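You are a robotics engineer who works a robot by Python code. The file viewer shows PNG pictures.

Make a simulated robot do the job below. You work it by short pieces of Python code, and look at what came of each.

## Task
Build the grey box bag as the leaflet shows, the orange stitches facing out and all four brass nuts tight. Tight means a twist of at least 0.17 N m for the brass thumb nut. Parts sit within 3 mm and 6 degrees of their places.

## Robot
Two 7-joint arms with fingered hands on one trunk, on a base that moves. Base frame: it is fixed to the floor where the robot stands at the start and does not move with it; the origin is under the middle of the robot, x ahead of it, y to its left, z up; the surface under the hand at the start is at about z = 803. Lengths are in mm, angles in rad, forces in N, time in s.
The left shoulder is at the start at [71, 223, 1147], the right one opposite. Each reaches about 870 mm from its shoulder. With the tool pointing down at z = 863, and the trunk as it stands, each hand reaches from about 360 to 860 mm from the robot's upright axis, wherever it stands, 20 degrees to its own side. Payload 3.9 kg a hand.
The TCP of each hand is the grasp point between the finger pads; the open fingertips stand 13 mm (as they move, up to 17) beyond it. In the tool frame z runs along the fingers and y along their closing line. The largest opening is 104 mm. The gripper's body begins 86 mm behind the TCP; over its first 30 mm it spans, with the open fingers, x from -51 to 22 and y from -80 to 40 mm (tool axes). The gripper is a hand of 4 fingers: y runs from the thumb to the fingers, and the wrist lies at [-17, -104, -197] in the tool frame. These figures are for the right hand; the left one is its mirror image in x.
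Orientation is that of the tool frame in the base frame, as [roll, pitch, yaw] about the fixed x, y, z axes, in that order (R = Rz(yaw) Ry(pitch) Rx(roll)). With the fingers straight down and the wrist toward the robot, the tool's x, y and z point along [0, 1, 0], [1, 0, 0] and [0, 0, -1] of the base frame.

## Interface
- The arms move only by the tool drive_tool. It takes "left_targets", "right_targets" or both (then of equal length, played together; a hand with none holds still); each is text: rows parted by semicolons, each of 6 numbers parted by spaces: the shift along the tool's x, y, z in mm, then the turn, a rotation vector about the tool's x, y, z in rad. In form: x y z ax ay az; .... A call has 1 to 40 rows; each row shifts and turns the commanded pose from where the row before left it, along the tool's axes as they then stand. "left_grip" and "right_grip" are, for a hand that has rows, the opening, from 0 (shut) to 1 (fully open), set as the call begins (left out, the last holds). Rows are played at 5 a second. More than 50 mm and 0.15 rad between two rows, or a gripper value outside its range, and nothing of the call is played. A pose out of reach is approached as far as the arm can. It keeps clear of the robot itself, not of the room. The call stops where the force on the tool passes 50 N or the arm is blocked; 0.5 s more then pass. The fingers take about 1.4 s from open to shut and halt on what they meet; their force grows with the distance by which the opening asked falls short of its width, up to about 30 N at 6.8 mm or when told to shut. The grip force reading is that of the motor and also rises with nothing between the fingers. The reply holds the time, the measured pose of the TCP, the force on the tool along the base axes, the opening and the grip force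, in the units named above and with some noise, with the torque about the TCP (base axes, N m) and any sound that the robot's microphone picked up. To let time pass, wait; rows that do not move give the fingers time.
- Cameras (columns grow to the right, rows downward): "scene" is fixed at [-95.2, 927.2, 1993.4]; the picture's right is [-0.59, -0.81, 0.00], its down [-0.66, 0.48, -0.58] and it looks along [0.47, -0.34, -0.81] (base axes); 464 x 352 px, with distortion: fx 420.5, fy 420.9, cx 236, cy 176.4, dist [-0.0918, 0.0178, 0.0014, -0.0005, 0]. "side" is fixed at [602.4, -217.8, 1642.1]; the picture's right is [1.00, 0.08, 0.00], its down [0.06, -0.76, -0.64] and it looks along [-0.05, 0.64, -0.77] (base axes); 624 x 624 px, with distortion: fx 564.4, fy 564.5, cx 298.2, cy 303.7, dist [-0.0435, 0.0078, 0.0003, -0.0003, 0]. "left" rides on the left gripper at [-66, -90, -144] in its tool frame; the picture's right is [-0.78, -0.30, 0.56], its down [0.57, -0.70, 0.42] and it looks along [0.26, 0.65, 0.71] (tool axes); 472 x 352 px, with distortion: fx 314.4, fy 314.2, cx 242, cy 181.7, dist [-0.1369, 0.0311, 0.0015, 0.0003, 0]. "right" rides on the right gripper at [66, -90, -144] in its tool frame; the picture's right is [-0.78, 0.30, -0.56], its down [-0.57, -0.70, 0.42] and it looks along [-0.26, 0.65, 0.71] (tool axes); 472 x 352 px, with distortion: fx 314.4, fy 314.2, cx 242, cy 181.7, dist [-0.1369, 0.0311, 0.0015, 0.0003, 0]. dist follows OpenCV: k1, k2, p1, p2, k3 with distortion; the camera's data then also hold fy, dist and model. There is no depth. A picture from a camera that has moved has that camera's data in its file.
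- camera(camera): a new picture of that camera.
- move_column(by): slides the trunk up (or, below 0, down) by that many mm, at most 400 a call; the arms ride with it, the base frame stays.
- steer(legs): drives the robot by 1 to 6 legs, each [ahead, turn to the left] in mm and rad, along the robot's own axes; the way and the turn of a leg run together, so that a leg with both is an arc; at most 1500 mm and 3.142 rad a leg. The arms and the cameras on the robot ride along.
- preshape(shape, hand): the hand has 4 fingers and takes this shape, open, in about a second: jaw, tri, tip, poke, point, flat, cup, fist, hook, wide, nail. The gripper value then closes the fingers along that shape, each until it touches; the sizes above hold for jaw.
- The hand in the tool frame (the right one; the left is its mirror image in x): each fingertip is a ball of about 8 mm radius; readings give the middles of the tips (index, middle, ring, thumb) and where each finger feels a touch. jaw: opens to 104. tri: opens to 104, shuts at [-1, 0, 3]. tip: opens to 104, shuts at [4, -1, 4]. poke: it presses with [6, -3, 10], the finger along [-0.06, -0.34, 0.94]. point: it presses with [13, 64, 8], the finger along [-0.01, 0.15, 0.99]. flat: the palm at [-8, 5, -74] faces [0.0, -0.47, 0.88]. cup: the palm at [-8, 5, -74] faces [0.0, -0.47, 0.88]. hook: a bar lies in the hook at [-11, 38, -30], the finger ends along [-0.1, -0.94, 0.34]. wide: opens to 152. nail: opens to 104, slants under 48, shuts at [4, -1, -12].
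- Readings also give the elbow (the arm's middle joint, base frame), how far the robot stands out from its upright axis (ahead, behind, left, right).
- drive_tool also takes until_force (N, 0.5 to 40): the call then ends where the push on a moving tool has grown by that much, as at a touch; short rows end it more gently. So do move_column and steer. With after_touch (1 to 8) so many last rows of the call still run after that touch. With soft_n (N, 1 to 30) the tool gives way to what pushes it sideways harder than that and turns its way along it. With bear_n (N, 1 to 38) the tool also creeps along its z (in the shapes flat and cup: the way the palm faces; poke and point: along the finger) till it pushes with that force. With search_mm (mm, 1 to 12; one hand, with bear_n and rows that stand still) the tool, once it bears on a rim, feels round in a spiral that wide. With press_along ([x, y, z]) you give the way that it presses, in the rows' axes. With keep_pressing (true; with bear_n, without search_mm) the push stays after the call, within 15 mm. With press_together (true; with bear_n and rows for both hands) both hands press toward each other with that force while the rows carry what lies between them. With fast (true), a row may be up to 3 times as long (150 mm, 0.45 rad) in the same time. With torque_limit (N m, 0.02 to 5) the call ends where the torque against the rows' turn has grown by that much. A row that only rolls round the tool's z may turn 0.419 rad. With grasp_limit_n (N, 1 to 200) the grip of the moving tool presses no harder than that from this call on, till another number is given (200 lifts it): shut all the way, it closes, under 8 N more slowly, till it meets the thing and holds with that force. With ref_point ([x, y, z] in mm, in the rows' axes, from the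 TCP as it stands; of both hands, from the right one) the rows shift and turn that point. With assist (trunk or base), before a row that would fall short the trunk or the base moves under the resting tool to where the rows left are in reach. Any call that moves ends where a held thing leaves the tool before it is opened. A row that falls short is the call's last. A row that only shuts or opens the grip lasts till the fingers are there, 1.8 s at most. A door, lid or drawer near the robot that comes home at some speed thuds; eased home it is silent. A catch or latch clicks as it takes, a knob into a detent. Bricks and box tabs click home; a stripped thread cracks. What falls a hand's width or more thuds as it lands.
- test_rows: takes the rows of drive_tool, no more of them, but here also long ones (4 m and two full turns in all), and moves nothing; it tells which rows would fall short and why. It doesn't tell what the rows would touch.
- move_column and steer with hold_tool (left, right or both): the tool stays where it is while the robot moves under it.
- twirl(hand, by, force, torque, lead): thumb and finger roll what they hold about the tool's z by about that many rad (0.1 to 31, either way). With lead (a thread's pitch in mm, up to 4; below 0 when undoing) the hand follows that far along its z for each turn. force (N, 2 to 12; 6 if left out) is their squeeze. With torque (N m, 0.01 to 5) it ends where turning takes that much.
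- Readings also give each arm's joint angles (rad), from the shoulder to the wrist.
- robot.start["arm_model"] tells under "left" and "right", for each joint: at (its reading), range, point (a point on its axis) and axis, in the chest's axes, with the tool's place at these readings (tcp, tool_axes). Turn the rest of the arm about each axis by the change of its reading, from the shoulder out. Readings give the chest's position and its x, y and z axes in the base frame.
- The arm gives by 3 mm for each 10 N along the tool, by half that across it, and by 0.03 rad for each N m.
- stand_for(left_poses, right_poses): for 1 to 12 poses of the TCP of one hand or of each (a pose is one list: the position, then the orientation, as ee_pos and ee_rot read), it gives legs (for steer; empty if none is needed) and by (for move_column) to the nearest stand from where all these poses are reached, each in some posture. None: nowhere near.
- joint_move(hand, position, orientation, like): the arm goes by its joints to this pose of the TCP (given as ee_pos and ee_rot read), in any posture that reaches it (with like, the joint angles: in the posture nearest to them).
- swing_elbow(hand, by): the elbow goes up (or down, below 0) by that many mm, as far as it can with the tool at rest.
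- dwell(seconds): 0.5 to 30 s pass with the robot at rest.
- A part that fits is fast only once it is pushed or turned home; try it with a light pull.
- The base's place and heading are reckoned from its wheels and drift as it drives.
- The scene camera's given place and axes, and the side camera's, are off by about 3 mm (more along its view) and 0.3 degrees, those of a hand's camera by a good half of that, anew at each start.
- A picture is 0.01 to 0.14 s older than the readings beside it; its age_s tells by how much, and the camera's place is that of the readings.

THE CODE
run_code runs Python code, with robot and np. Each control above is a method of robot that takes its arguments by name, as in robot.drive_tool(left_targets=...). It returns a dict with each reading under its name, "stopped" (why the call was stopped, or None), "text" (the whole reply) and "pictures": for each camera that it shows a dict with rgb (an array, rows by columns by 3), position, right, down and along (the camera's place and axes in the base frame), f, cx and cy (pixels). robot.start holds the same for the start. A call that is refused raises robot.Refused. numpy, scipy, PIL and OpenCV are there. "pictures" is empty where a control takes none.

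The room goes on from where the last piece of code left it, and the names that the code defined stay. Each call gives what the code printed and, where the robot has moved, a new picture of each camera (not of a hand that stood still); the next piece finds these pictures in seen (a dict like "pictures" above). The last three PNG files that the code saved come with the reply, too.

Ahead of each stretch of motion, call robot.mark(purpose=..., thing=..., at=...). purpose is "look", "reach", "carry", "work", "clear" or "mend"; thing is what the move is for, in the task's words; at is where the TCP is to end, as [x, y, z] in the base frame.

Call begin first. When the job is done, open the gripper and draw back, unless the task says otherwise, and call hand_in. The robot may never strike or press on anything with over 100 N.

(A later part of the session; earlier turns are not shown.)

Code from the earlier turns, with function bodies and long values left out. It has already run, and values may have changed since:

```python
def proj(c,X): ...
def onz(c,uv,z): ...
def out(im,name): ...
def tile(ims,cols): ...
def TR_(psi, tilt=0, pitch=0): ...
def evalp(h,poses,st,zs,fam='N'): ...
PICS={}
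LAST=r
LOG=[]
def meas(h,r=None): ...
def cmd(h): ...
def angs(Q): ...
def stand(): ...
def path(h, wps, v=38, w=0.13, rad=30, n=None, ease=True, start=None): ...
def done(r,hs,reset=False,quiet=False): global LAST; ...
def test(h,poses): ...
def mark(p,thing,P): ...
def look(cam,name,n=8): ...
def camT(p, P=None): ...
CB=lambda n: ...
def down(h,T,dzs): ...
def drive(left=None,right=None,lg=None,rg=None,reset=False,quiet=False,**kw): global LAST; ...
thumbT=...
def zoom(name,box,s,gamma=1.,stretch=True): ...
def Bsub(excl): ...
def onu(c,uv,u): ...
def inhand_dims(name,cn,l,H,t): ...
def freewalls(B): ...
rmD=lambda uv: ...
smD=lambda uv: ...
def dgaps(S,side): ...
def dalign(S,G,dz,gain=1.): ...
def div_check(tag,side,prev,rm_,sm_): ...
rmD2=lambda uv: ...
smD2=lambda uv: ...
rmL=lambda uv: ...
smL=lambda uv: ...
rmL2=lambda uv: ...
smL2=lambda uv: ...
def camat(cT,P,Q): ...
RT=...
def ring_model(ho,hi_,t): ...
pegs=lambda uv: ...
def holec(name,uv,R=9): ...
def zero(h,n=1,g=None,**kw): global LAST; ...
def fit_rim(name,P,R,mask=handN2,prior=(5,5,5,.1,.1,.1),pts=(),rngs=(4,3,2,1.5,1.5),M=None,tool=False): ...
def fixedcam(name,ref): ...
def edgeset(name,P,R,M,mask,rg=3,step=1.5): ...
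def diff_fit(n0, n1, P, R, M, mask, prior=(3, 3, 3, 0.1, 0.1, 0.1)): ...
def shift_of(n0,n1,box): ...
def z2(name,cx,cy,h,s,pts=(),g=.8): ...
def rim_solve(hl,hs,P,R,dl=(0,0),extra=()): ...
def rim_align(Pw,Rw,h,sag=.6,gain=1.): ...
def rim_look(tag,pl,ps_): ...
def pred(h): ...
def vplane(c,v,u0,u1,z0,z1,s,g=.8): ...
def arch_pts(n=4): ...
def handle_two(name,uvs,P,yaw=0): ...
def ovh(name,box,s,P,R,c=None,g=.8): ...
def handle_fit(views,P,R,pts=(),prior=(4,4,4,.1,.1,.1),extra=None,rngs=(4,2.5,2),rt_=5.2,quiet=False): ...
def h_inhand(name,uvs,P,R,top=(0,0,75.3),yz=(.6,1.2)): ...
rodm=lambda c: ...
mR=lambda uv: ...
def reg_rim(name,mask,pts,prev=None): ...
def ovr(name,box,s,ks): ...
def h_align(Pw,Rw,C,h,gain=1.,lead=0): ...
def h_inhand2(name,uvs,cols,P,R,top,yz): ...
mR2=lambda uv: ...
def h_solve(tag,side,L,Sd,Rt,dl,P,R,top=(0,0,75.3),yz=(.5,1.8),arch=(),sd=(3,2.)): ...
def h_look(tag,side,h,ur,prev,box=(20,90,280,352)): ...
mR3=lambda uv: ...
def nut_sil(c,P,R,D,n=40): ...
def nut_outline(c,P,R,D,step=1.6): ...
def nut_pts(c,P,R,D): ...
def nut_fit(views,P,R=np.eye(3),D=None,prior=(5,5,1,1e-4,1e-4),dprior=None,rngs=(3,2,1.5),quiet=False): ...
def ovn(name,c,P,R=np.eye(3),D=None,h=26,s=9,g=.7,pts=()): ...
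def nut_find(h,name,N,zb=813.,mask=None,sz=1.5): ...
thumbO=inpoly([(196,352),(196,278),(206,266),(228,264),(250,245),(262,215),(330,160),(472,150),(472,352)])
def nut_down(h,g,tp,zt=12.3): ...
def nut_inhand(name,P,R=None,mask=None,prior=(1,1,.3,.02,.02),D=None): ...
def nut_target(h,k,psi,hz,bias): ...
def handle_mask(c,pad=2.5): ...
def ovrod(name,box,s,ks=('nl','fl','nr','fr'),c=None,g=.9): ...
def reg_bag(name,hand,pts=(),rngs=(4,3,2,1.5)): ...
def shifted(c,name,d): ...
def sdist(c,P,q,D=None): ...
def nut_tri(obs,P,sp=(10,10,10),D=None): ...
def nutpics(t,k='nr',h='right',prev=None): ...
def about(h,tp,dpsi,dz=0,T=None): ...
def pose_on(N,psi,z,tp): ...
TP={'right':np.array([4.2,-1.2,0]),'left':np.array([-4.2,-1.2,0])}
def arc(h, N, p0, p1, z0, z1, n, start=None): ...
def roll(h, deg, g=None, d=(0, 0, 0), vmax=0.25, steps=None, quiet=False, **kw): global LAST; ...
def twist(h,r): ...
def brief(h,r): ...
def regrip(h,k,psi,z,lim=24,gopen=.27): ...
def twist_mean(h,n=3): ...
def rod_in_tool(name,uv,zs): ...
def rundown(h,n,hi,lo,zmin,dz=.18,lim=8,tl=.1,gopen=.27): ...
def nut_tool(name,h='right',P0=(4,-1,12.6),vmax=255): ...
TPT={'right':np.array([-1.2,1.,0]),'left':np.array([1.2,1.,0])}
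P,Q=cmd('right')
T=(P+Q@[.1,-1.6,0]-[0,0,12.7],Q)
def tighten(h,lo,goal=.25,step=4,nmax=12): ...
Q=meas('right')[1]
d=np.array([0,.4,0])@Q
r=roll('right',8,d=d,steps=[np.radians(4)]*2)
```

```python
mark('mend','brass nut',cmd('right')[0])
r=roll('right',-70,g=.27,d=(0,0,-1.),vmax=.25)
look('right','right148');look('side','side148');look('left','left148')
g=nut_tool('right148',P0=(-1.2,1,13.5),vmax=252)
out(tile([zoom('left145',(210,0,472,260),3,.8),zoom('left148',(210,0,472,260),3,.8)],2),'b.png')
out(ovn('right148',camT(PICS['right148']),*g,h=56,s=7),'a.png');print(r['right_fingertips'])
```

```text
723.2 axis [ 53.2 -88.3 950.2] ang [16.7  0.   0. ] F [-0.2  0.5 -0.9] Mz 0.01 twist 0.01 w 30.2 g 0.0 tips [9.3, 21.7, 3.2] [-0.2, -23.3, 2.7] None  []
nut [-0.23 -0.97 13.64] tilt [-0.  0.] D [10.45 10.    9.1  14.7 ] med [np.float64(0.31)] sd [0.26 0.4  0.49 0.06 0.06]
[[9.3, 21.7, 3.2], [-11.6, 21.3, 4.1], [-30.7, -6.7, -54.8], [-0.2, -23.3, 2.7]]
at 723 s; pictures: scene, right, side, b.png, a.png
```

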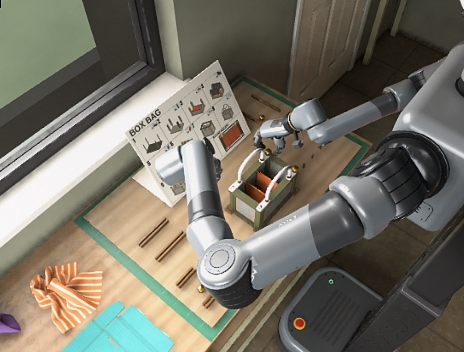

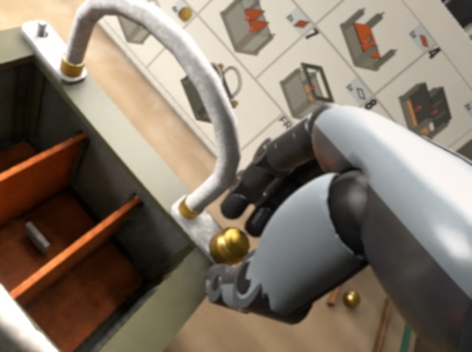

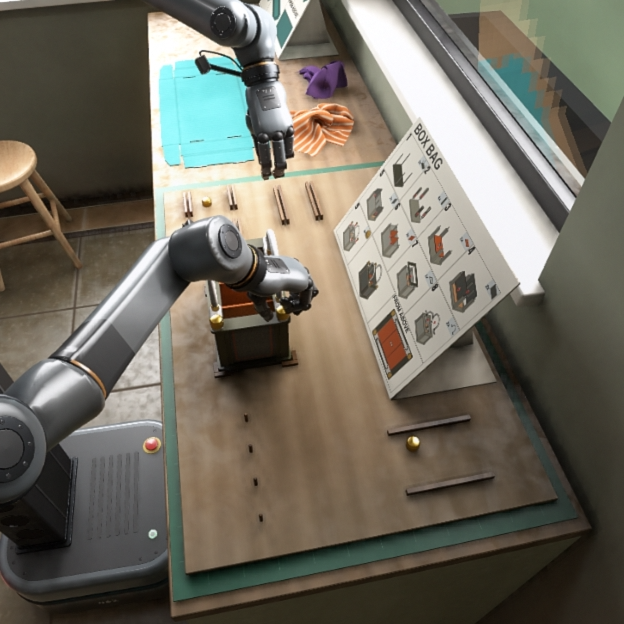

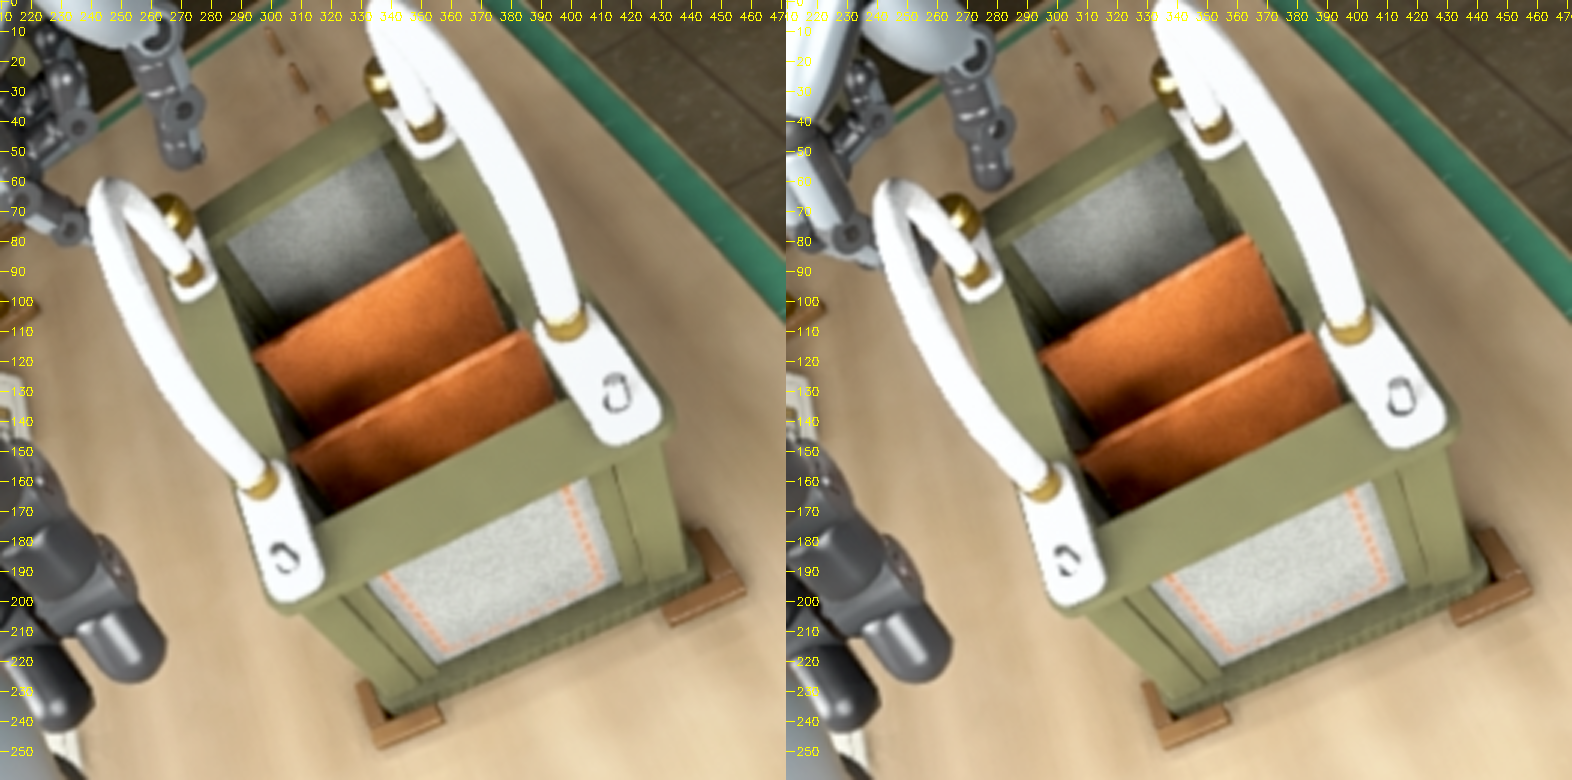

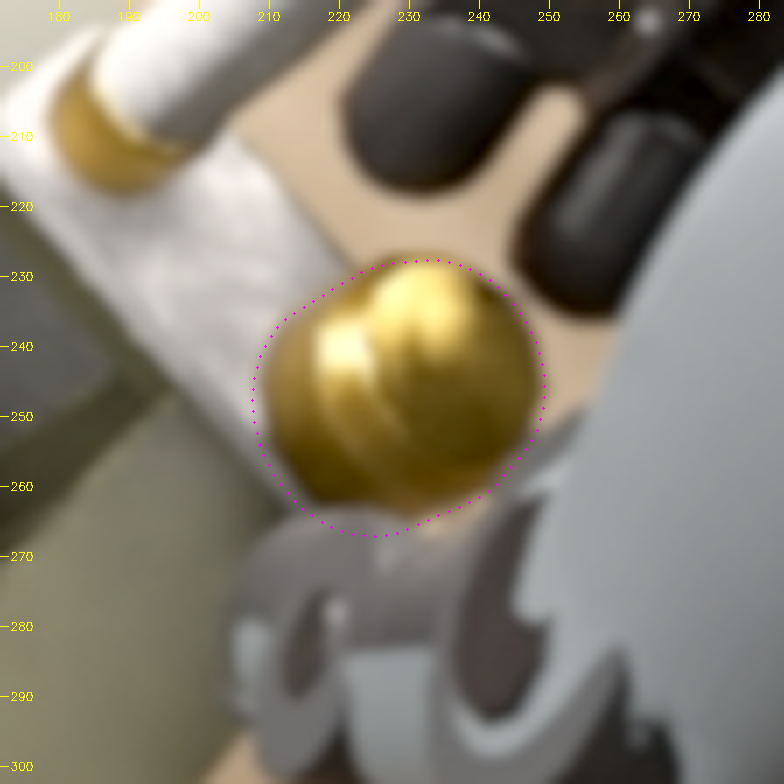

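```python
P,Q=cmd('right');mark('work','brass nut',P-[0,0,3])
r=drive(right=[(P-[0,0,2.8],Q)],quiet=True);brief('right',r)
r=robot.drive_tool(right_targets='0 0 0 0 0 0',right_grip=0.,grasp_limit_n=30);done(r,['right'],quiet=True);brief('right',r)
print(tighten('right',-26,goal=.275,step=5,nmax=8));twist_mean('right',3)
```

```text
724.5 axis [ 54.5 -87.8 944.2] ang [16.7 -0.2  0.1] F [ 0.1 -0.4 -0.4] Mz 0.00 twist 0.00 w 30.2 g 0.1 tips [9.3, 21.7, 3.2] [-0.2, -23.3, 2.7] None  []
725.8 axis [ 54.4 -87.8 944.2] ang [16.6 -0.1  0. ] F [-0.  -1.6  0.3] Mz -0.05 twist -0.05 w 14.7 g 20.9 tips [8.0, 15.0, 4.2] [-0.3, -15.1, 3.1] [[8.6, 12.0, 7.8], [-7.0, 9.7, 3.0], None, [-1.4, -9.9, 1.0]]  []
726.6 axis [ 54.4 -87.4 944.3] ang [12.   0.  -0.4] F [-1.1  0.2  0.3] Mz 0.07 twist 0.07 w 12.2 g 22.5 tips [8.7, 13.0, 3.0] [-1.0, -12.5, 1.8] [[6.0, 10.8, 5.1], [-8.7, 11.6, 2.7], None, [-1.3, -7.9, 0.5]]  []
727.3 axis [ 53.2 -87.9 943.3] ang [ 7.1  0.  -0.3] F [-1.3  2.1  0.2] Mz 0.11 twist 0.11 w 11.7 g 30.2 tips [8.3, 13.0, 3.3] [-2.5, -13.2, 2.0] [[5.3, 10.8, 3.1], [-7.8, 10.5, 3.1], None, [-1.8, -7.7, 1.5]]  []
727.9 axis [ 53.1 -87.6 943.1] ang [ 2.4  0.  -0.3] F [1.1 2.2 0.7] Mz 0.16 twist 0.16 w 11.9 g 29.8 tips [8.3, 13.0, 3.3] [-2.5, -13.2, 2.0] [[4.1, 9.2, 3.0], [-8.2, 10.9, 2.7], None, [-3.7, -8.1, 1.2]]  []
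728.5 axis [ 52.9 -87.7 943.2] ang [-2.6 -0.1 -0.3] F [0.8 3.1 0.5] Mz 0.26 twist 0.26 w 11.4 g 29.5 tips [8.3, 13.0, 3.3] [-2.5, -13.2, 2.0] [[3.4, 11.2, 2.8], [-7.8, 11.6, 3.0], None, [-1.8, -7.5, 0.6]]  []
729.0 axis [ 52.8 -87.9 943.2] ang [-7.6  0.  -0.4] F [1.  0.7 0. ] Mz 0.28 twist 0.28 w 11.3 g 30.5 tips [8.3, 13.0, 3.3] [-2.2, -13.0, 1.7] [[3.1, 10.9, 3.2], [-8.2, 11.3, 3.2], None, [-1.1, -8.0, 0.8]]  []
tight
twist [0.27 0.29 0.08] mean 0.213 F [0.64, 2.18, 0.18]
at 731 s; pictures: scene, right, side
```

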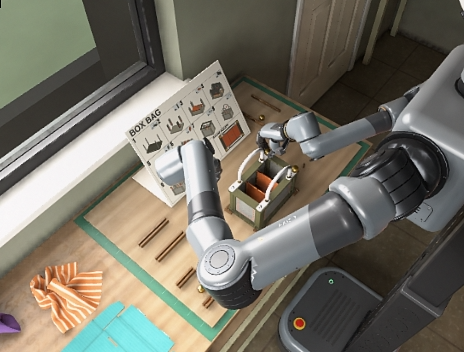

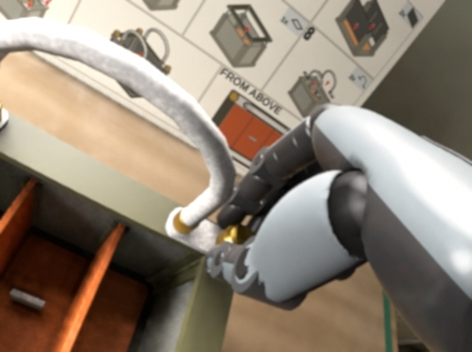

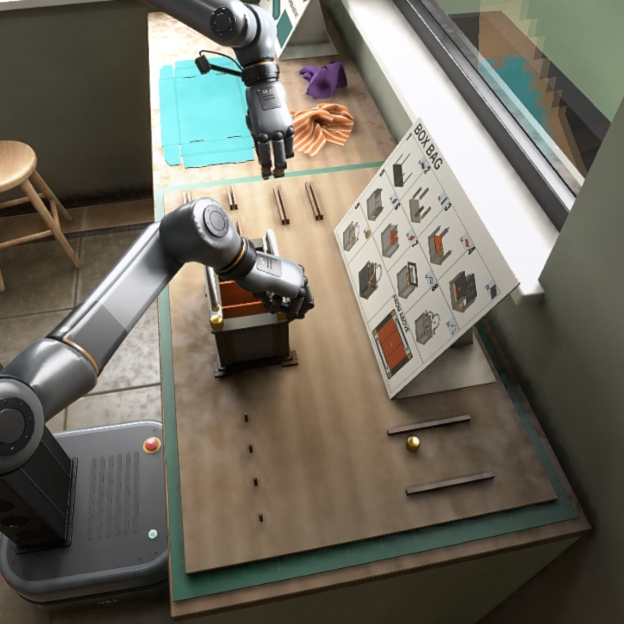

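```python
for r_ in LOG[-4:]:
    print(r_['time'],r_['right_moment'],r_['right_contact_force'],r_['right_fingertips'],r_.get('right_touch'),r_['right_width'],r_['right_grasp_force'],r_['right_ee_pos'],r_['right_ee_rot'])
keys=set()
for r_ in LOG:keys|=set(r_.keys())
print(keys)
print(LOG[-1]['text'])
look('right','right149');look('side','side149');look('left','left149')
out(tile([zoom('left148',(210,0,472,260),3,.8),zoom('left149',(210,0,472,260),3,.8)],2),'b.png')
out(z2('right149',225,240,56,7),'a.png')
```

```text
729.0 [0.03, -0.07, 0.28] [0.8, 1.0, 0.0] [[8.3, 13.0, 3.3], [-10.6, 13.7, 3.2], [-30.4, -3.2, -63.6], [-2.2, -13.0, 1.7]] [[3.1, 10.9, 3.2], [-8.2, 11.3, 3.2], None, [-1.1, -8.0, 0.8]] 11.3 30.5 [520.6, 349.1, 943.2] [3.135, 0.0, 1.71]
729.5 [0.03, -0.02, 0.27] [0.7, 1.4, -0.8] [[7.9, 13.3, 2.1], [-10.6, 13.7, 3.2], [-30.4, -3.2, -63.6], [-2.2, -13.0, 1.7]] [[4.0, 10.8, 3.5], [-8.3, 10.8, 2.6], None, [-1.9, -8.2, 2.4]] 11.3 30.0 [520.6, 349.0, 943.2] [3.135, -0.002, 1.71]
730.0 [0.04, -0.06, 0.29] [0.4, 0.8, 0.5] [[7.9, 13.3, 2.1], [-10.6, 13.7, 3.2], [-30.4, -3.2, -63.6], [-2.2, -13.0, 1.7]] [[3.4, 11.1, 3.1], [-8.0, 11.7, 3.9], None, [-0.4, -8.0, 2.0]] 11.3 30.4 [520.6, 348.9, 943.2] [3.135, -0.002, 1.71]
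730.5 [-0.01, -0.13, 0.09] [2.0, 4.4, -1.4] [[8.3, 12.0, 3.8], [-10.6, 13.7, 3.2], [-30.4, -3.2, -63.6], [8.5, -9.3, 0.5]] [[4.0, 9.2, 3.1], [-8.3, 10.0, 2.8], None, [3.8, -6.8, -0.8]] 11.3 29.9 [520.8, 350.9, 944.7] [3.135, -0.002, 1.71]
{'right_touch', 'stopped in row 11 (left hand)', 'time', 'right_width', 'pictures', 'right_ee_pos', 'stopped in row 10 (left hand)', 'right_fingertips', 'left_fingertips', 'stopped in row 9 (left hand)', 'strokes', 'left_touch', 'stopped in row 4 (right hand)', 'stopped in row 13 (left hand)', 'stopped in row 5 (right hand)', 'robot x, y, heading', 'left_grasp_force', "right joints allow a turn about the tool's z of", 'right_moment', 'left_contact_force', 'right_ee_rot', 'left_shape', 'stopped in row 12 (right hand)', 'left_joint angles', 'trunk travel left (down, up)', 'text', 'stopped in row 6 (left hand)', 'right_joint angles', 'left_ee_pos', 'left_mean force', 'stopped in row 20 (right hand)', 'chest position', 'stopped in row 6 (right hand)', 'right_mean force', 'stands out', "left joints allow a turn about the tool's z of", 'fingers rolled', 'right_shape', 'left_ee_rot', 'left_elbow', 'stopped in row 5 (left hand)', 'right_contact_force', 'stopped in row 3 (left hand)', 'left hand out of reach, approached as far as the arm can', 'stopped in row 12 (left hand)', 'chest axes', 'right_elbow', 'stopped', 'left_moment', 'stopped in row 10 (right hand)', 'stopped in row 3 (right hand)', 'right_grasp_force', 'stops so far', 'left_width'}
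time: 730.5
left_ee_pos: [469.8, 605.4, 1032.8]
left_ee_rot: [3.138, -0.002, 0.447]
left_contact_force: [0.5, -0.4, 0.8]
left_mean force: [0.19, -0.19, 0.19]
left_moment: [-0.01, -0.02, 0.02]
left_width: 22.8
left_grasp_force: 0.1
left_shape: tri
left_fingertips: [[-8.3, 18.5, 3.8], [11.2, 19.6, 3.8], [29.2, -7.2, -53.3], [0.1, -19.7, 2.8]]
left_joint angles: [0.552, 1.204, -0.876, 1.845, 1.717, -0.873, -0.908]
left_elbow: [112.0, 773.9, 1346.4]
right_ee_pos: [520.8, 350.9, 944.7]
right_ee_rot: [3.135, -0.002, 1.71]
right_contact_force: [2.0, 4.4, -1.4]
right_mean force: [0.64, 2.18, 0.18]
right_moment: [-0.01, -0.13, 0.09]
right_width: 11.3
right_grasp_force: 29.9
right_shape: tri
right_fingertips: [[8.3, 12.0, 3.8], [-10.6, 13.7, 3.2], [-30.4, -3.2, -63.6], [8.5, -9.3, 0.5]]
right_touch: [[4.0, 9.2, 3.1], [-8.3, 10.0, 2.8], -, [3.8, -6.8, -0.8]]
right_joint angles: [0.269, 0.428, -1.052, 1.695, -0.194, -1.241, 1.335]
right_elbow: [275.5, 4.3, 1173.0]
trunk travel left (down, up): [-884.0, 56.0]
robot x, y, heading: [36.6, 264.6, 0.254]
stands out: [557.0, 243.0, 545.0, 388.0]
chest position: [36.3, 267.4, 1430.7]
chest axes: [[0.9688, 0.2479, -0.0006], [-0.2479, 0.9688, -0.0005], [0.0004, 0.0006, 1.0]]
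stops so far: 1
at 731 s; pictures: b.png, a.png
```

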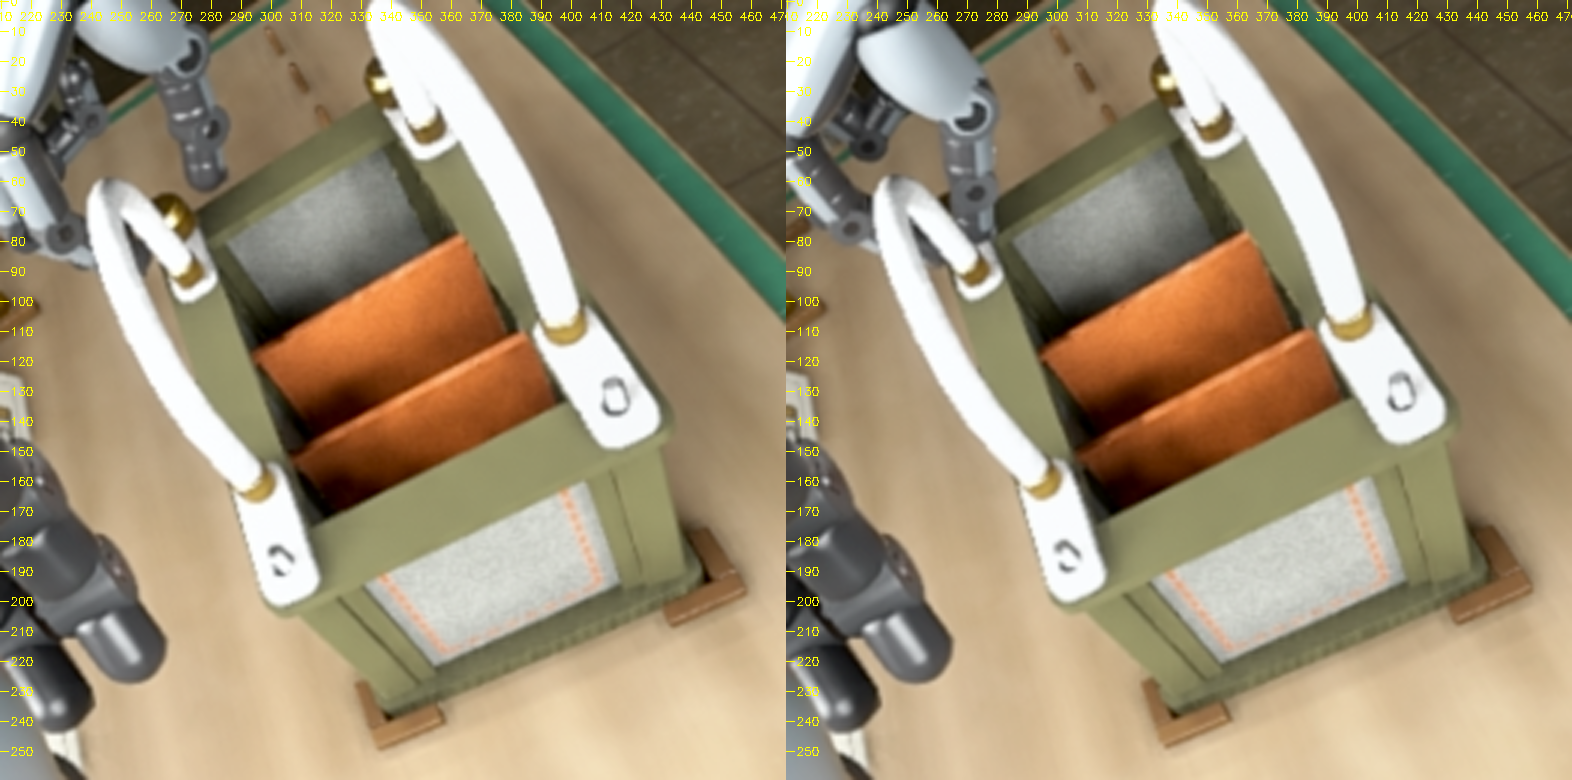

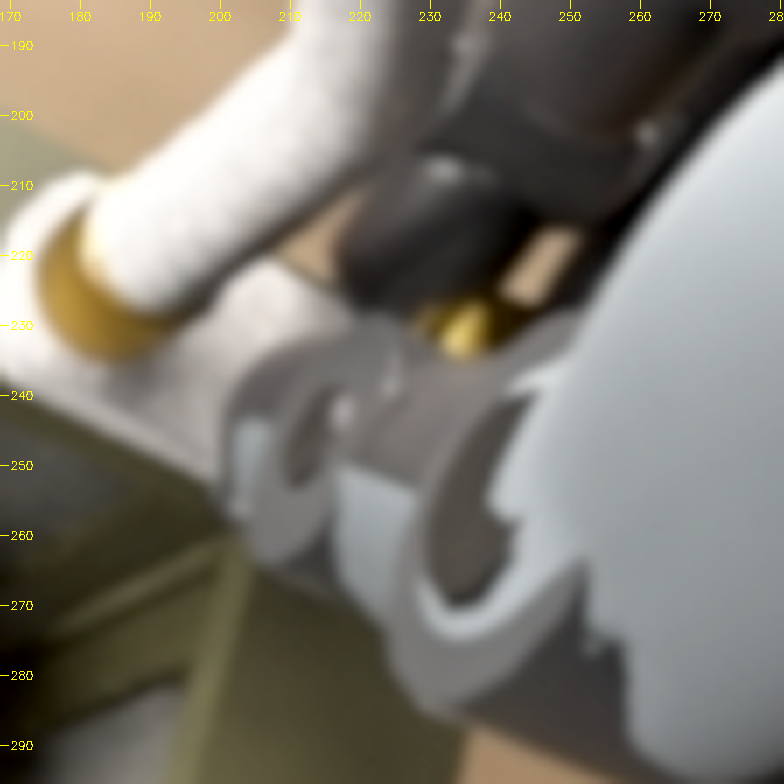

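```python
c=CB('right138');N2=np.array([224.,-294,813]);print(proj(c,N2+[0,0,7]))
Pn2,g=nut_find('right','right138',N2)
out(tile([zoom('right138',(170,40,300,150),7,.8),zoom('side149',(375,400,505,510),7,.8)],2),'a.png')
out(tile([zoom('side149',(170,165,300,275),7,.8)],1),'b.png')
print(thumbT if not callable(thumbT) else 'thumbT fn')
for n in('thumbO','thumbC','idxC','thumbT','openT'):
    f=globals()[n];print(n,[c_.cell_contents.tolist() if hasattr(c_.cell_contents,'tolist') else c_.cell_contents for c_ in (f.__closure__ or [])] if callable(f) else f)
```

```text
[244.09 122.97]
nut [ 224.91 -293.28  812.08] tilt [0. 0.] D [10.45 10.    9.1  14.7 ] med [np.float64(0.33)] sd [1.31 0.17 1.05 0.01 0.01]
nut base in tool [25.83 95.98 12.88]
thumbT fn
thumbO [[[196.0, 352.0], [196.0, 278.0], [206.0, 266.0], [228.0, 264.0], [250.0, 245.0], [262.0, 215.0], [330.0, 160.0], [472.0, 150.0], [472.0, 352.0]]]
thumbC [[[206.0, 352.0], [206.0, 262.0], [214.0, 251.0], [228.0, 249.0], [240.0, 252.0], [250.0, 240.0], [262.0, 215.0], [330.0, 160.0], [472.0, 150.0], [472.0, 352.0]]]
idxC [[[212.0, 224.0], [214.0, 208.0], [240.0, 180.0], [262.0, 200.0], [240.0, 228.0], [232.0, 225.0], [222.0, 224.0]]]
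thumbT [[[0.0, 150.0], [150.0, 100.0], [225.0, 155.0], [266.0, 215.0], [272.0, 245.0], [275.0, 280.0], [240.0, 294.0], [180.0, 310.0], [160.0, 295.0], [110.0, 270.0], [0.0, 352.0]]]
openT [[[0.0, 150.0], [150.0, 100.0], [225.0, 150.0], [268.0, 215.0], [250.0, 245.0], [282.0, 268.0], [282.0, 302.0], [195.0, 330.0], [160.0, 315.0], [110.0, 280.0], [0.0, 352.0]]]
at 731 s; pictures: a.png, b.png
```

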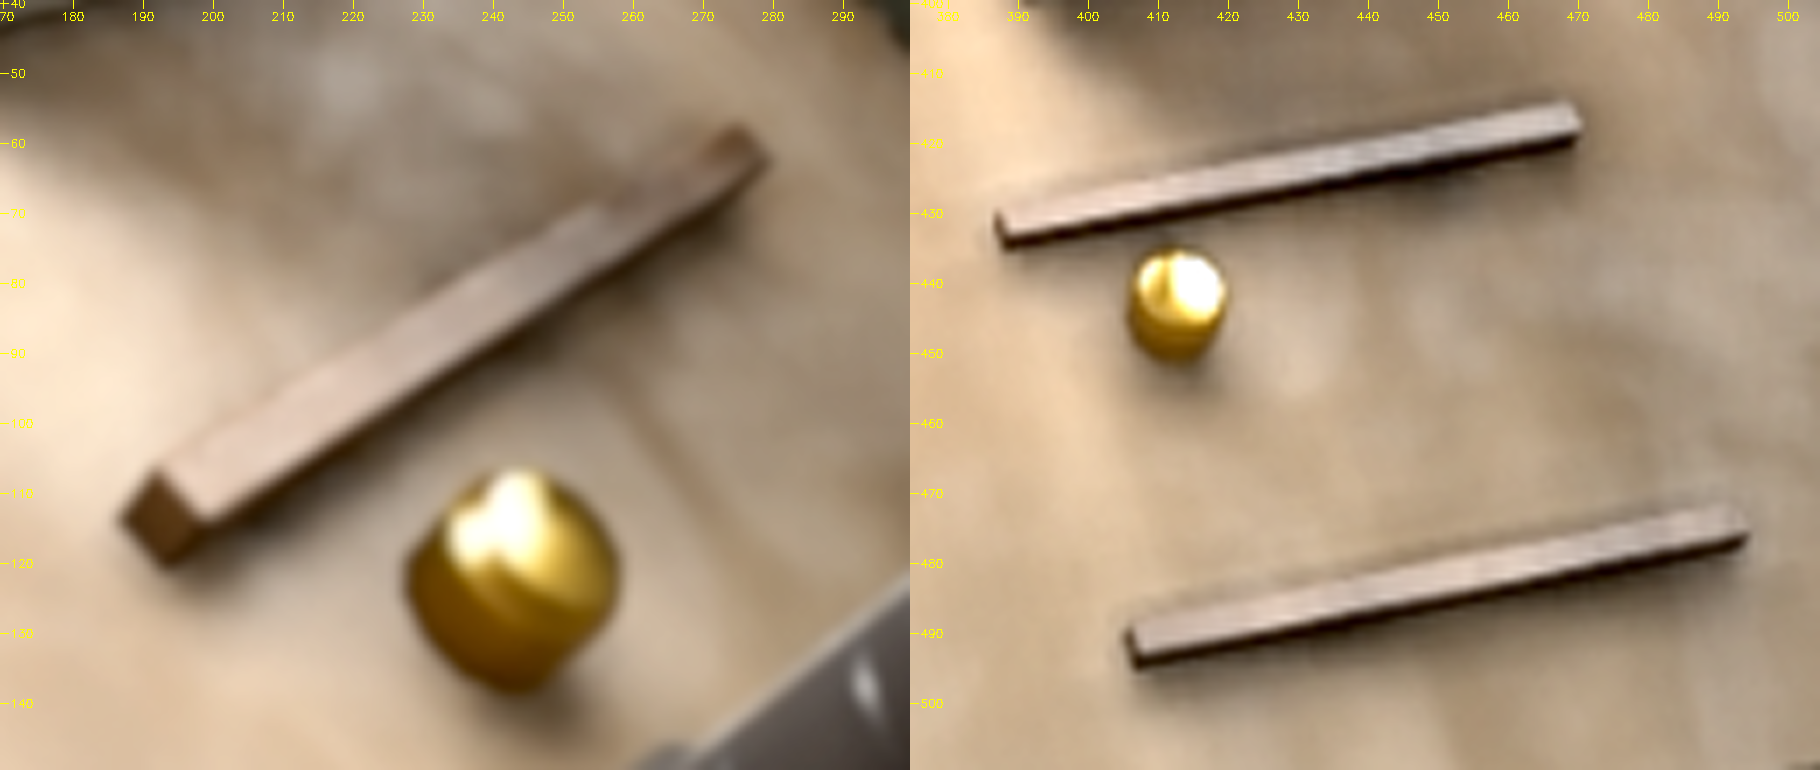

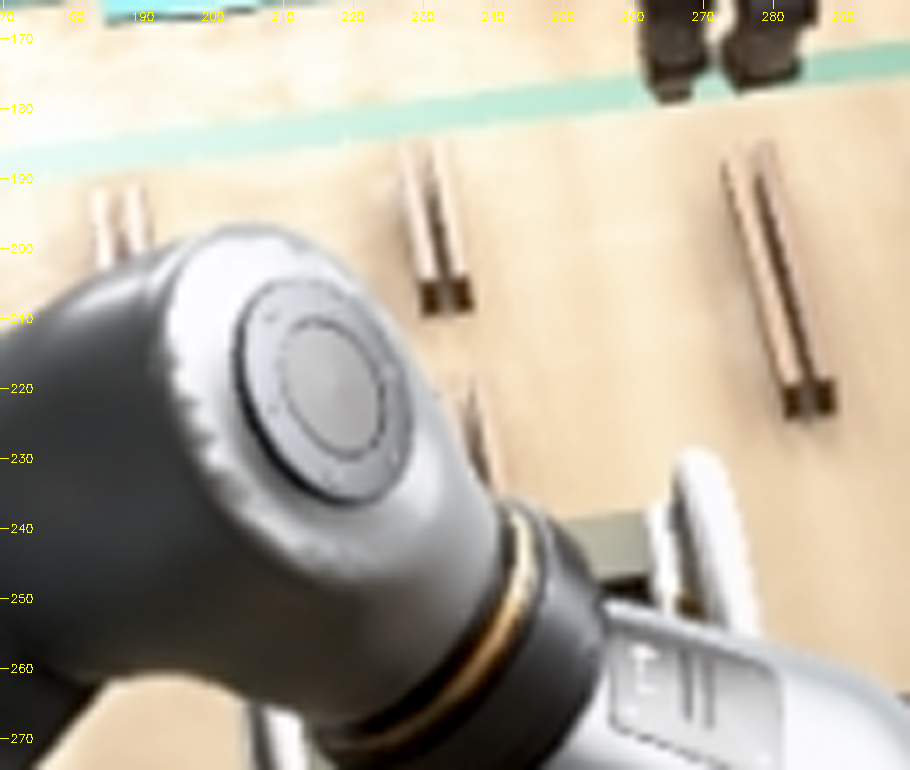

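```python
c=CB('right138')
print('rail near-bottom corners',[onz(c,np.array(p,float),812.5).round(1) for p in((193.7,121.2),(186.6,113.5))])
for z in(818,819,820,821):print(z,[onz(c,np.array(p,float),z).round(1) for p in((199.3,114.3),(192,106.3),(279,61.5))])
s=CB('side137')
print('side rail',[onz(s,np.array(p,float),815.7).round(1) for p in((388.3,435.3),(469.5,420.3))],'nut',onz(s,np.array((412.7,443.2)),823).round(1))
out(zoom('side137',(170,165,300,275),8,.8),'b.png')
for p in((186,214),(194,214),(229.5,209.5),(237,209),(183,191),(190,191),(227,185),(233.5,185)):print(p,onz(s,np.array(p,float),815.7).round(1))
print('n1',onz(s,np.array((206.7,201.5)),823).round(1))
Z=[1330,1380,1429,1480]
m,q,pts=evalp('left',[((-45,357,826),(p,0)) for p in(-90,-60,-30,0,30,60,90)],stand()[0],Z);print(m.round(2))
m,q,pts=evalp('right',[((225,-293,826),(p,0)) for p in(-15,-5,5,15)],stand()[0],Z);print(m.round(2))
m,q,pts=evalp('right',[(RT['nl']+[0,0,3],(p,0)) for p in(115,135,155,175,195,210)],stand()[0],Z);print(m.round(2));print(q[:,1].round(2))
```

```text
rail near-bottom corners [array([ 192.8, -269.9,  812.5]), array([ 192.8, -262.6,  812.5])]
818 [array([ 196. , -269.3,  818. ]), array([ 196. , -261.7,  818. ]), array([ 338.5, -267.6,  818. ])]
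819 [array([ 194.9, -269.5,  819. ]), array([ 194.9, -262. ,  819. ]), array([ 336.5, -267.8,  819. ])]
820 [array([ 193.8, -269.7,  820. ]), array([ 193.9, -262.3,  820. ]), array([ 334.5, -268.1,  820. ])]
821 [array([ 192.8, -270. ,  821. ]), array([ 192.8, -262.6,  821. ]), array([ 332.5, -268.3,  821. ])]
side rail [array([ 190.5, -269. ,  815.7]), array([ 329. , -268.8,  815.7])] nut [ 222.5 -292.9  823. ]
(186, 214) [-95.7 329.2 815.7]
(194, 214) [-78.3 325.8 815.7]
(229.5, 209.5) [  0.6 325.7 815.7]
(237, 209) [ 17.2 324.2 815.7]
(183, 191) [-97.8 411.  815.7]
(190, 191) [-81.9 407.8 815.7]
(227, 185) [  4.3 413.1 815.7]
(233.5, 185) [ 19.2 410.2 815.7]
n1 [-46.9 354.1 823. ]
[[0.81 0.82 0.82 0.78]
 [0.78 0.94 1.04 1.07]
 [0.63 0.77 0.93 1.08]
 [0.63 0.76 0.82 0.89]
 [0.57 0.76 0.8  0.86]
 [0.62 0.8  0.86 0.77]
 [0.45 0.56 0.59 0.58]]
[[ 0.93  0.82  0.45 -1.  ]
 [ 0.97  0.86  0.48 -1.  ]
 [ 1.01  0.89  0.5  -1.  ]
 [ 1.04  0.88  0.44 -1.  ]]
[[ 0.71  0.78  0.72  0.63]
 [ 0.76  0.7   0.62  0.52]
 [ 0.64  0.59  0.5   0.37]
 [ 0.5   0.46  0.36  0.15]
 [ 0.37  0.34  0.2  -1.  ]
 [ 0.3   0.26  0.11 -1.  ]]
[[ 0.81  0.38 -1.25  1.69  1.31 -1.03 -0.76]
 [ 0.93  0.3  -1.27  1.53  1.55 -1.18 -1.15]
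 [ 1.05  0.19 -1.32  1.35  1.71 -1.34 -1.5 ]
 [ 1.16  0.06 -1.4   1.18  1.8  -1.49 -1.81]
 [ 1.24 -0.07 -1.48  1.04  1.82 -1.62 -2.11]
 [ 1.29 -0.14 -1.55  0.98  1.81 -1.69 -2.32]]
at 731 s; pictures: b.png
```

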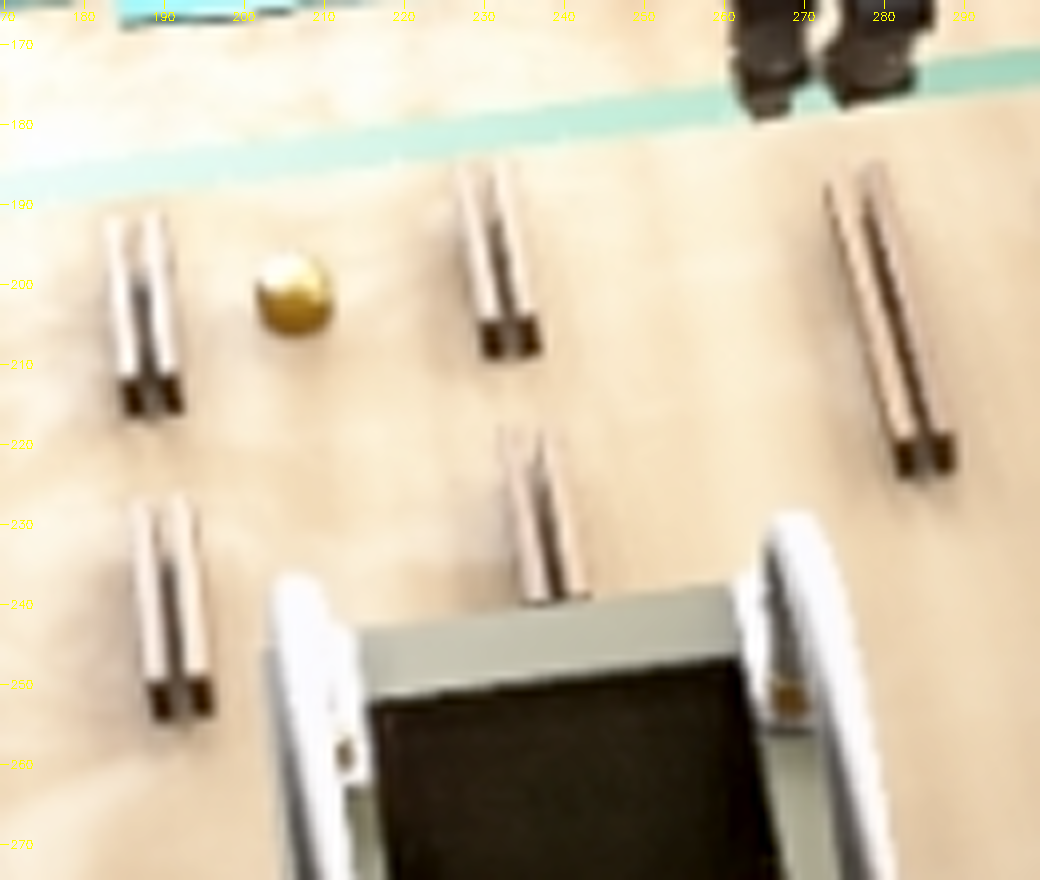

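```python
P,Q=cmd('right');mark('clear','brass nut',P+[0,-3,22])
r=zero('right',1,g=.31);print(r['right_fingertips'])
TP['left']=TPT['left'].copy()
N1=np.array([-46.,355.,814.]);QL=TR_(-55);HL=N1+[0,0,46]-QL@TP['left']
N2=np.array([224.8,-293.2,812.5]);QR=TR_(-8);HR=N2+[0,0,46]-QR@TP['right']+[-.5,2.8,0]
pr=path('right',[(P+[0,-3,24],Q),(P+[25,-60,40],QR),(HR+[-25,15,55],QR),(HR,QR)],v=32,rad=[12,30,35,10])
PL,_=cmd('left')
pl=path('left',[(HL+[20,-30,65],TR_(-60)),(HL,QL)],v=30,rad=35,n=len(pr))
test('right',pr);test('left',pl);print(len(pr))
mark('reach','brass nut',HL)
r=drive(left=pl,right=pr,lg=.32)
look('right','right150');look('side','side150');look('left','left150')
mir=lambda f:(lambda uv:f(np.c_[484-uv[:,0],uv[:,1]]))
Pn1,gL=nut_find('left','left150',N1,zb=814.,mask=lambda uv:~mir(thumbO)(uv))
Pn2,gR=nut_find('right','right150',N2,mask=lambda uv:~thumbO(uv))
out(tile([ovn('left150',CB('left150'),Pn1,h=40,s=7),ovn('right150',CB('right150'),Pn2,h=40,s=7),zoom('side150',(195,220,305,385),4,.7)],3),'a.png')
```

```text
R t 732.1 P [ 51.5 -86.4 944.2] ang [-7.98  0.   -0.26] dP [-1.3 -2.1 -1.3] dR [-0.04 -0.26  0.02] F [0.4 0.3 0.7] M [0.   0.01 0.  ] w 34.9 g 0.1 
   q [0.267, 0.428, -1.051, 1.696, -0.195, -1.25, 1.339] elb [-277. -353. 1173.] tips [[8.7, 24.4, 4.2], [-11.4, 23.4, 3.1], [-29.5, -6.8, -54.2], [0.6, -25.0, 2.3]]
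   >> left_mean force: [0.02, 0.01, -0.05]
   >> right_mean force: [0.42, 1.8, -1.05]
   >> right joints allow a turn about the tool's z of: [1.047, -1.396]
[[8.7, 24.4, 4.2], [-11.4, 23.4, 3.1], [-29.5, -6.8, -54.2], [0.6, -25.0, 2.3]]
every row is in reach
right fingertips at the last pose, as now bent (base frame): [[763.0, 210.0, 854.0], [766.0, 190.0, 855.0], [737.0, 167.0, 913.0], [716.0, 194.0, 855.0]]
every row is in reach
left fingertips at the last pose, as now bent (base frame): [[317.0, 732.0, 854.0], [330.0, 746.0, 854.0], [321.0, 778.0, 912.0], [292.0, 763.0, 855.0]]
13
L t 735.3 P [-46.5 356.6 855.5] ang [-54.96   0.    -0.15] dP [ 1.1  1.4 -4.5] dR [-0.12 -0.09  0.04] F [-0.3 -0.4 -0.4] M [ 0.01 -0.05  0.01] w 32.5 g 0.0 
   q [0.028, 1.225, -0.75, 1.527, 2.033, -0.518, -1.381] elb [-327.  450. 1315.] tips [[-8.8, 24.0, 3.2], [11.0, 23.8, 4.6], [29.2, -7.2, -53.3], [0.1, -25.0, 2.8]]
R t 735.3 P [ 222.9 -292.8  857.3] ang [-7.98  0.   -0.21] dP [-0.6 -3.8 -1.2] dR [-0.03 -0.2   0.02] F [-0.1  0.3  0.3] M [-0.02  0.01 -0.01] w 34.7 g 0.1 
   q [0.574, 0.415, -0.902, 0.803, 0.218, -0.538, 1.002] elb [-188. -344. 1216.] tips [[8.7, 24.4, 4.2], [-11.4, 23.4, 3.1], [-30.1, -7.2, -54.5], [0.6, -25.0, 2.3]]
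   >> left joints allow a turn about the tool's z of: [2.793, -0.349]
   >> right joints allow a turn about the tool's z of: [0.698, -0.349]
nut [-48.06 359.6  812.68] tilt [-0. -0.] D [10.45 10.    9.1  14.7 ] med [np.float64(0.27)] sd [0.67 0.32 1.19 0.01 0.01]
nut base in tool [-0.44 -1.68 43.  ]
nut [ 223.91 -292.93  811.5 ] tilt [-0.  0.] D [10.45 10.    9.1  14.7 ] med [np.float64(0.35)] sd [0.56 0.48 1.15 0.01 0.01]
nut base in tool [-1.04  1.2  45.27]
at 735 s; pictures: scene, right, left, side, a.png
```

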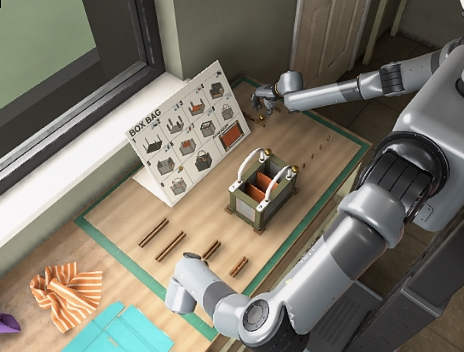

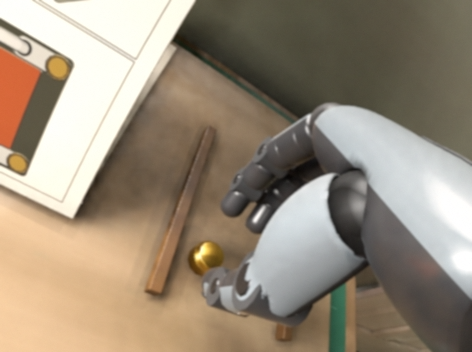

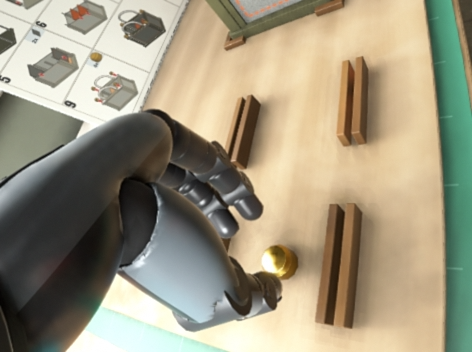

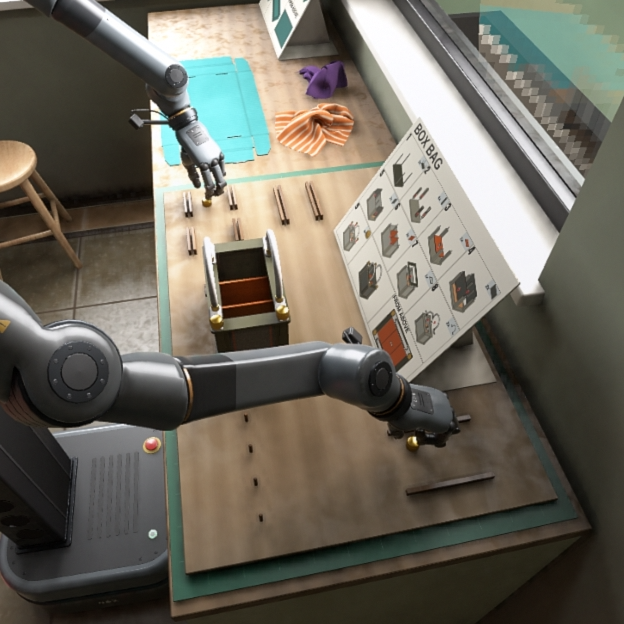

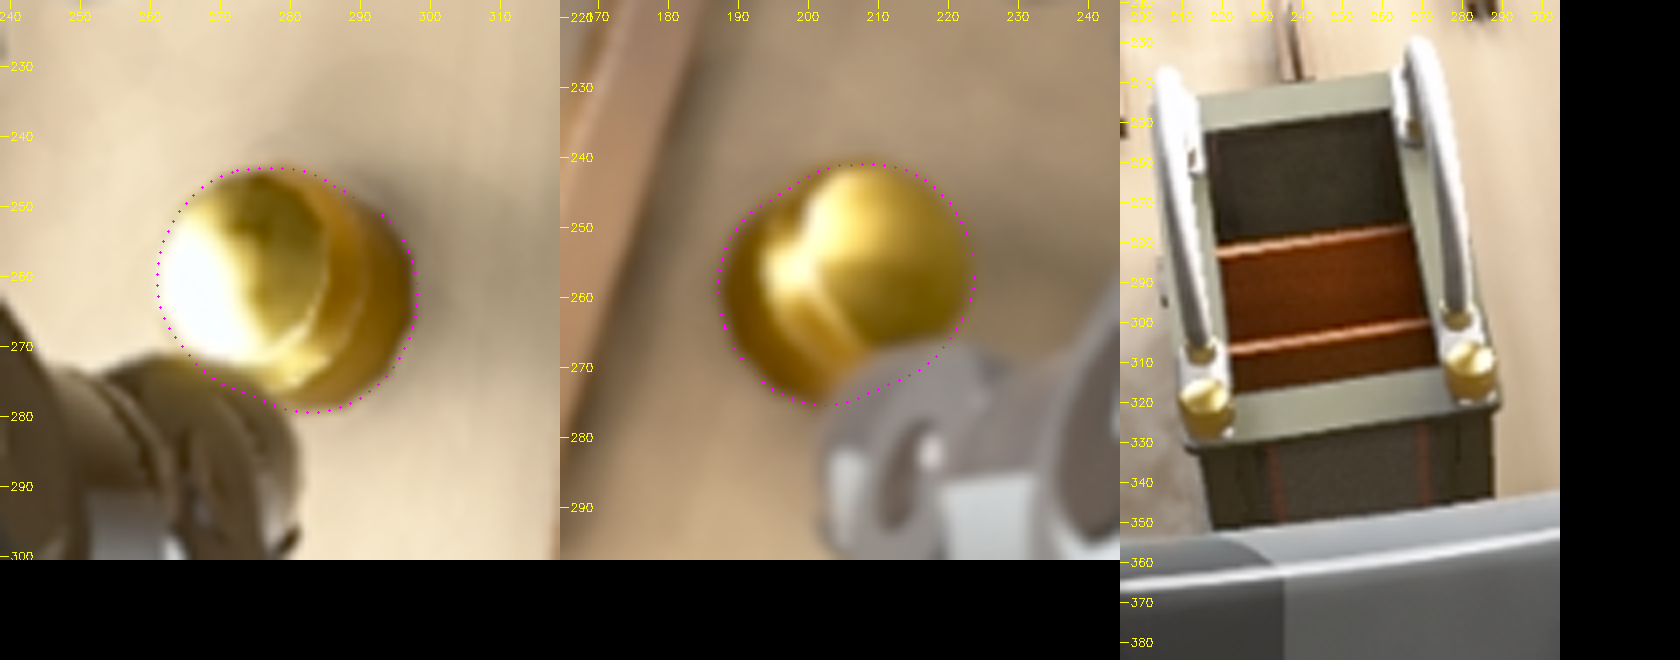

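```python
r=nut_down('left',gL,TP['left'],zt=12.8)
r=zero('left',1,g=0,grasp_limit_n=8)
look('left','left151')
def nut_inL(name,P,prior=(2,2,.5,.02,.02),vmax=250):
    return nut_fit([(camT(PICS[name]),lambda uv:(uv[:,1]<vmax)&(uv[:,0]>236)&(uv[:,1]>226),1)],np.array(P,float),np.diag([1.,-1,-1]),prior=prior,rngs=(3,2,1.5))[:2]
giL=nut_inL('left151',(1.2,1,12.8))
out(tile([ovn('left151',camT(PICS['left151']),*giL,h=44,s=9)],1),'a.png')
```

```text
L t 736.9 P [-46.8 358.6 826. ] ang [-54.96   0.    -0.26] dP [ 3.6  2.2 -3.8] dR [-0.22 -0.15  0.04] F [ 0.5 -0.1 -0.4] M [-0.04  0.04  0.05] w 32.5 g 0.0 
   q [0.04, 1.121, -0.737, 1.398, 2.026, -0.555, -1.459] elb [-325.  434. 1288.] tips [[-8.8, 24.0, 3.2], [11.0, 23.8, 4.6], [29.2, -7.2, -53.3], [0.1, -25.0, 2.8]]
   >> left joints allow a turn about the tool's z of: [4.014, -0.349]
L t 738.2 P [-46.9 359.  826. ] ang [-54.96   0.    -0.15] dP [ 3.5  2.6 -3.8] dR [-0.12 -0.09  0.04] F [0.5 0.4 0.5] M [ 0.    0.01 -0.02] w 13.9 g 7.5 
   q [0.04, 1.121, -0.737, 1.398, 2.025, -0.555, -1.457] elb [-328.  436. 1290.] tips [[-8.0, 16.9, 4.5], [10.9, 13.5, 4.1], [29.5, -6.7, -55.3], [0.3, -16.2, 3.6]]
   >> left_mean force: [0.05, -0.2, 0.28]
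   >> left_touch: [[-4.9, 12.5, 4.4], [6.7, 10.4, 3.6], -, [0.2, -9.0, 4.6]]
   >> right_mean force: [0.01, -0.22, -0.11]
   >> left joints allow a turn about the tool's z of: [4.014, -0.349]
nut [-0.01  0.89 12.85] tilt [-0.12 -0.07] D [10.45 10.    9.1  14.7 ] med [np.float64(0.61)] sd [0.37 0.54 0.49 1.12 1.09]
at 738 s; pictures: scene, left, side, a.png
```

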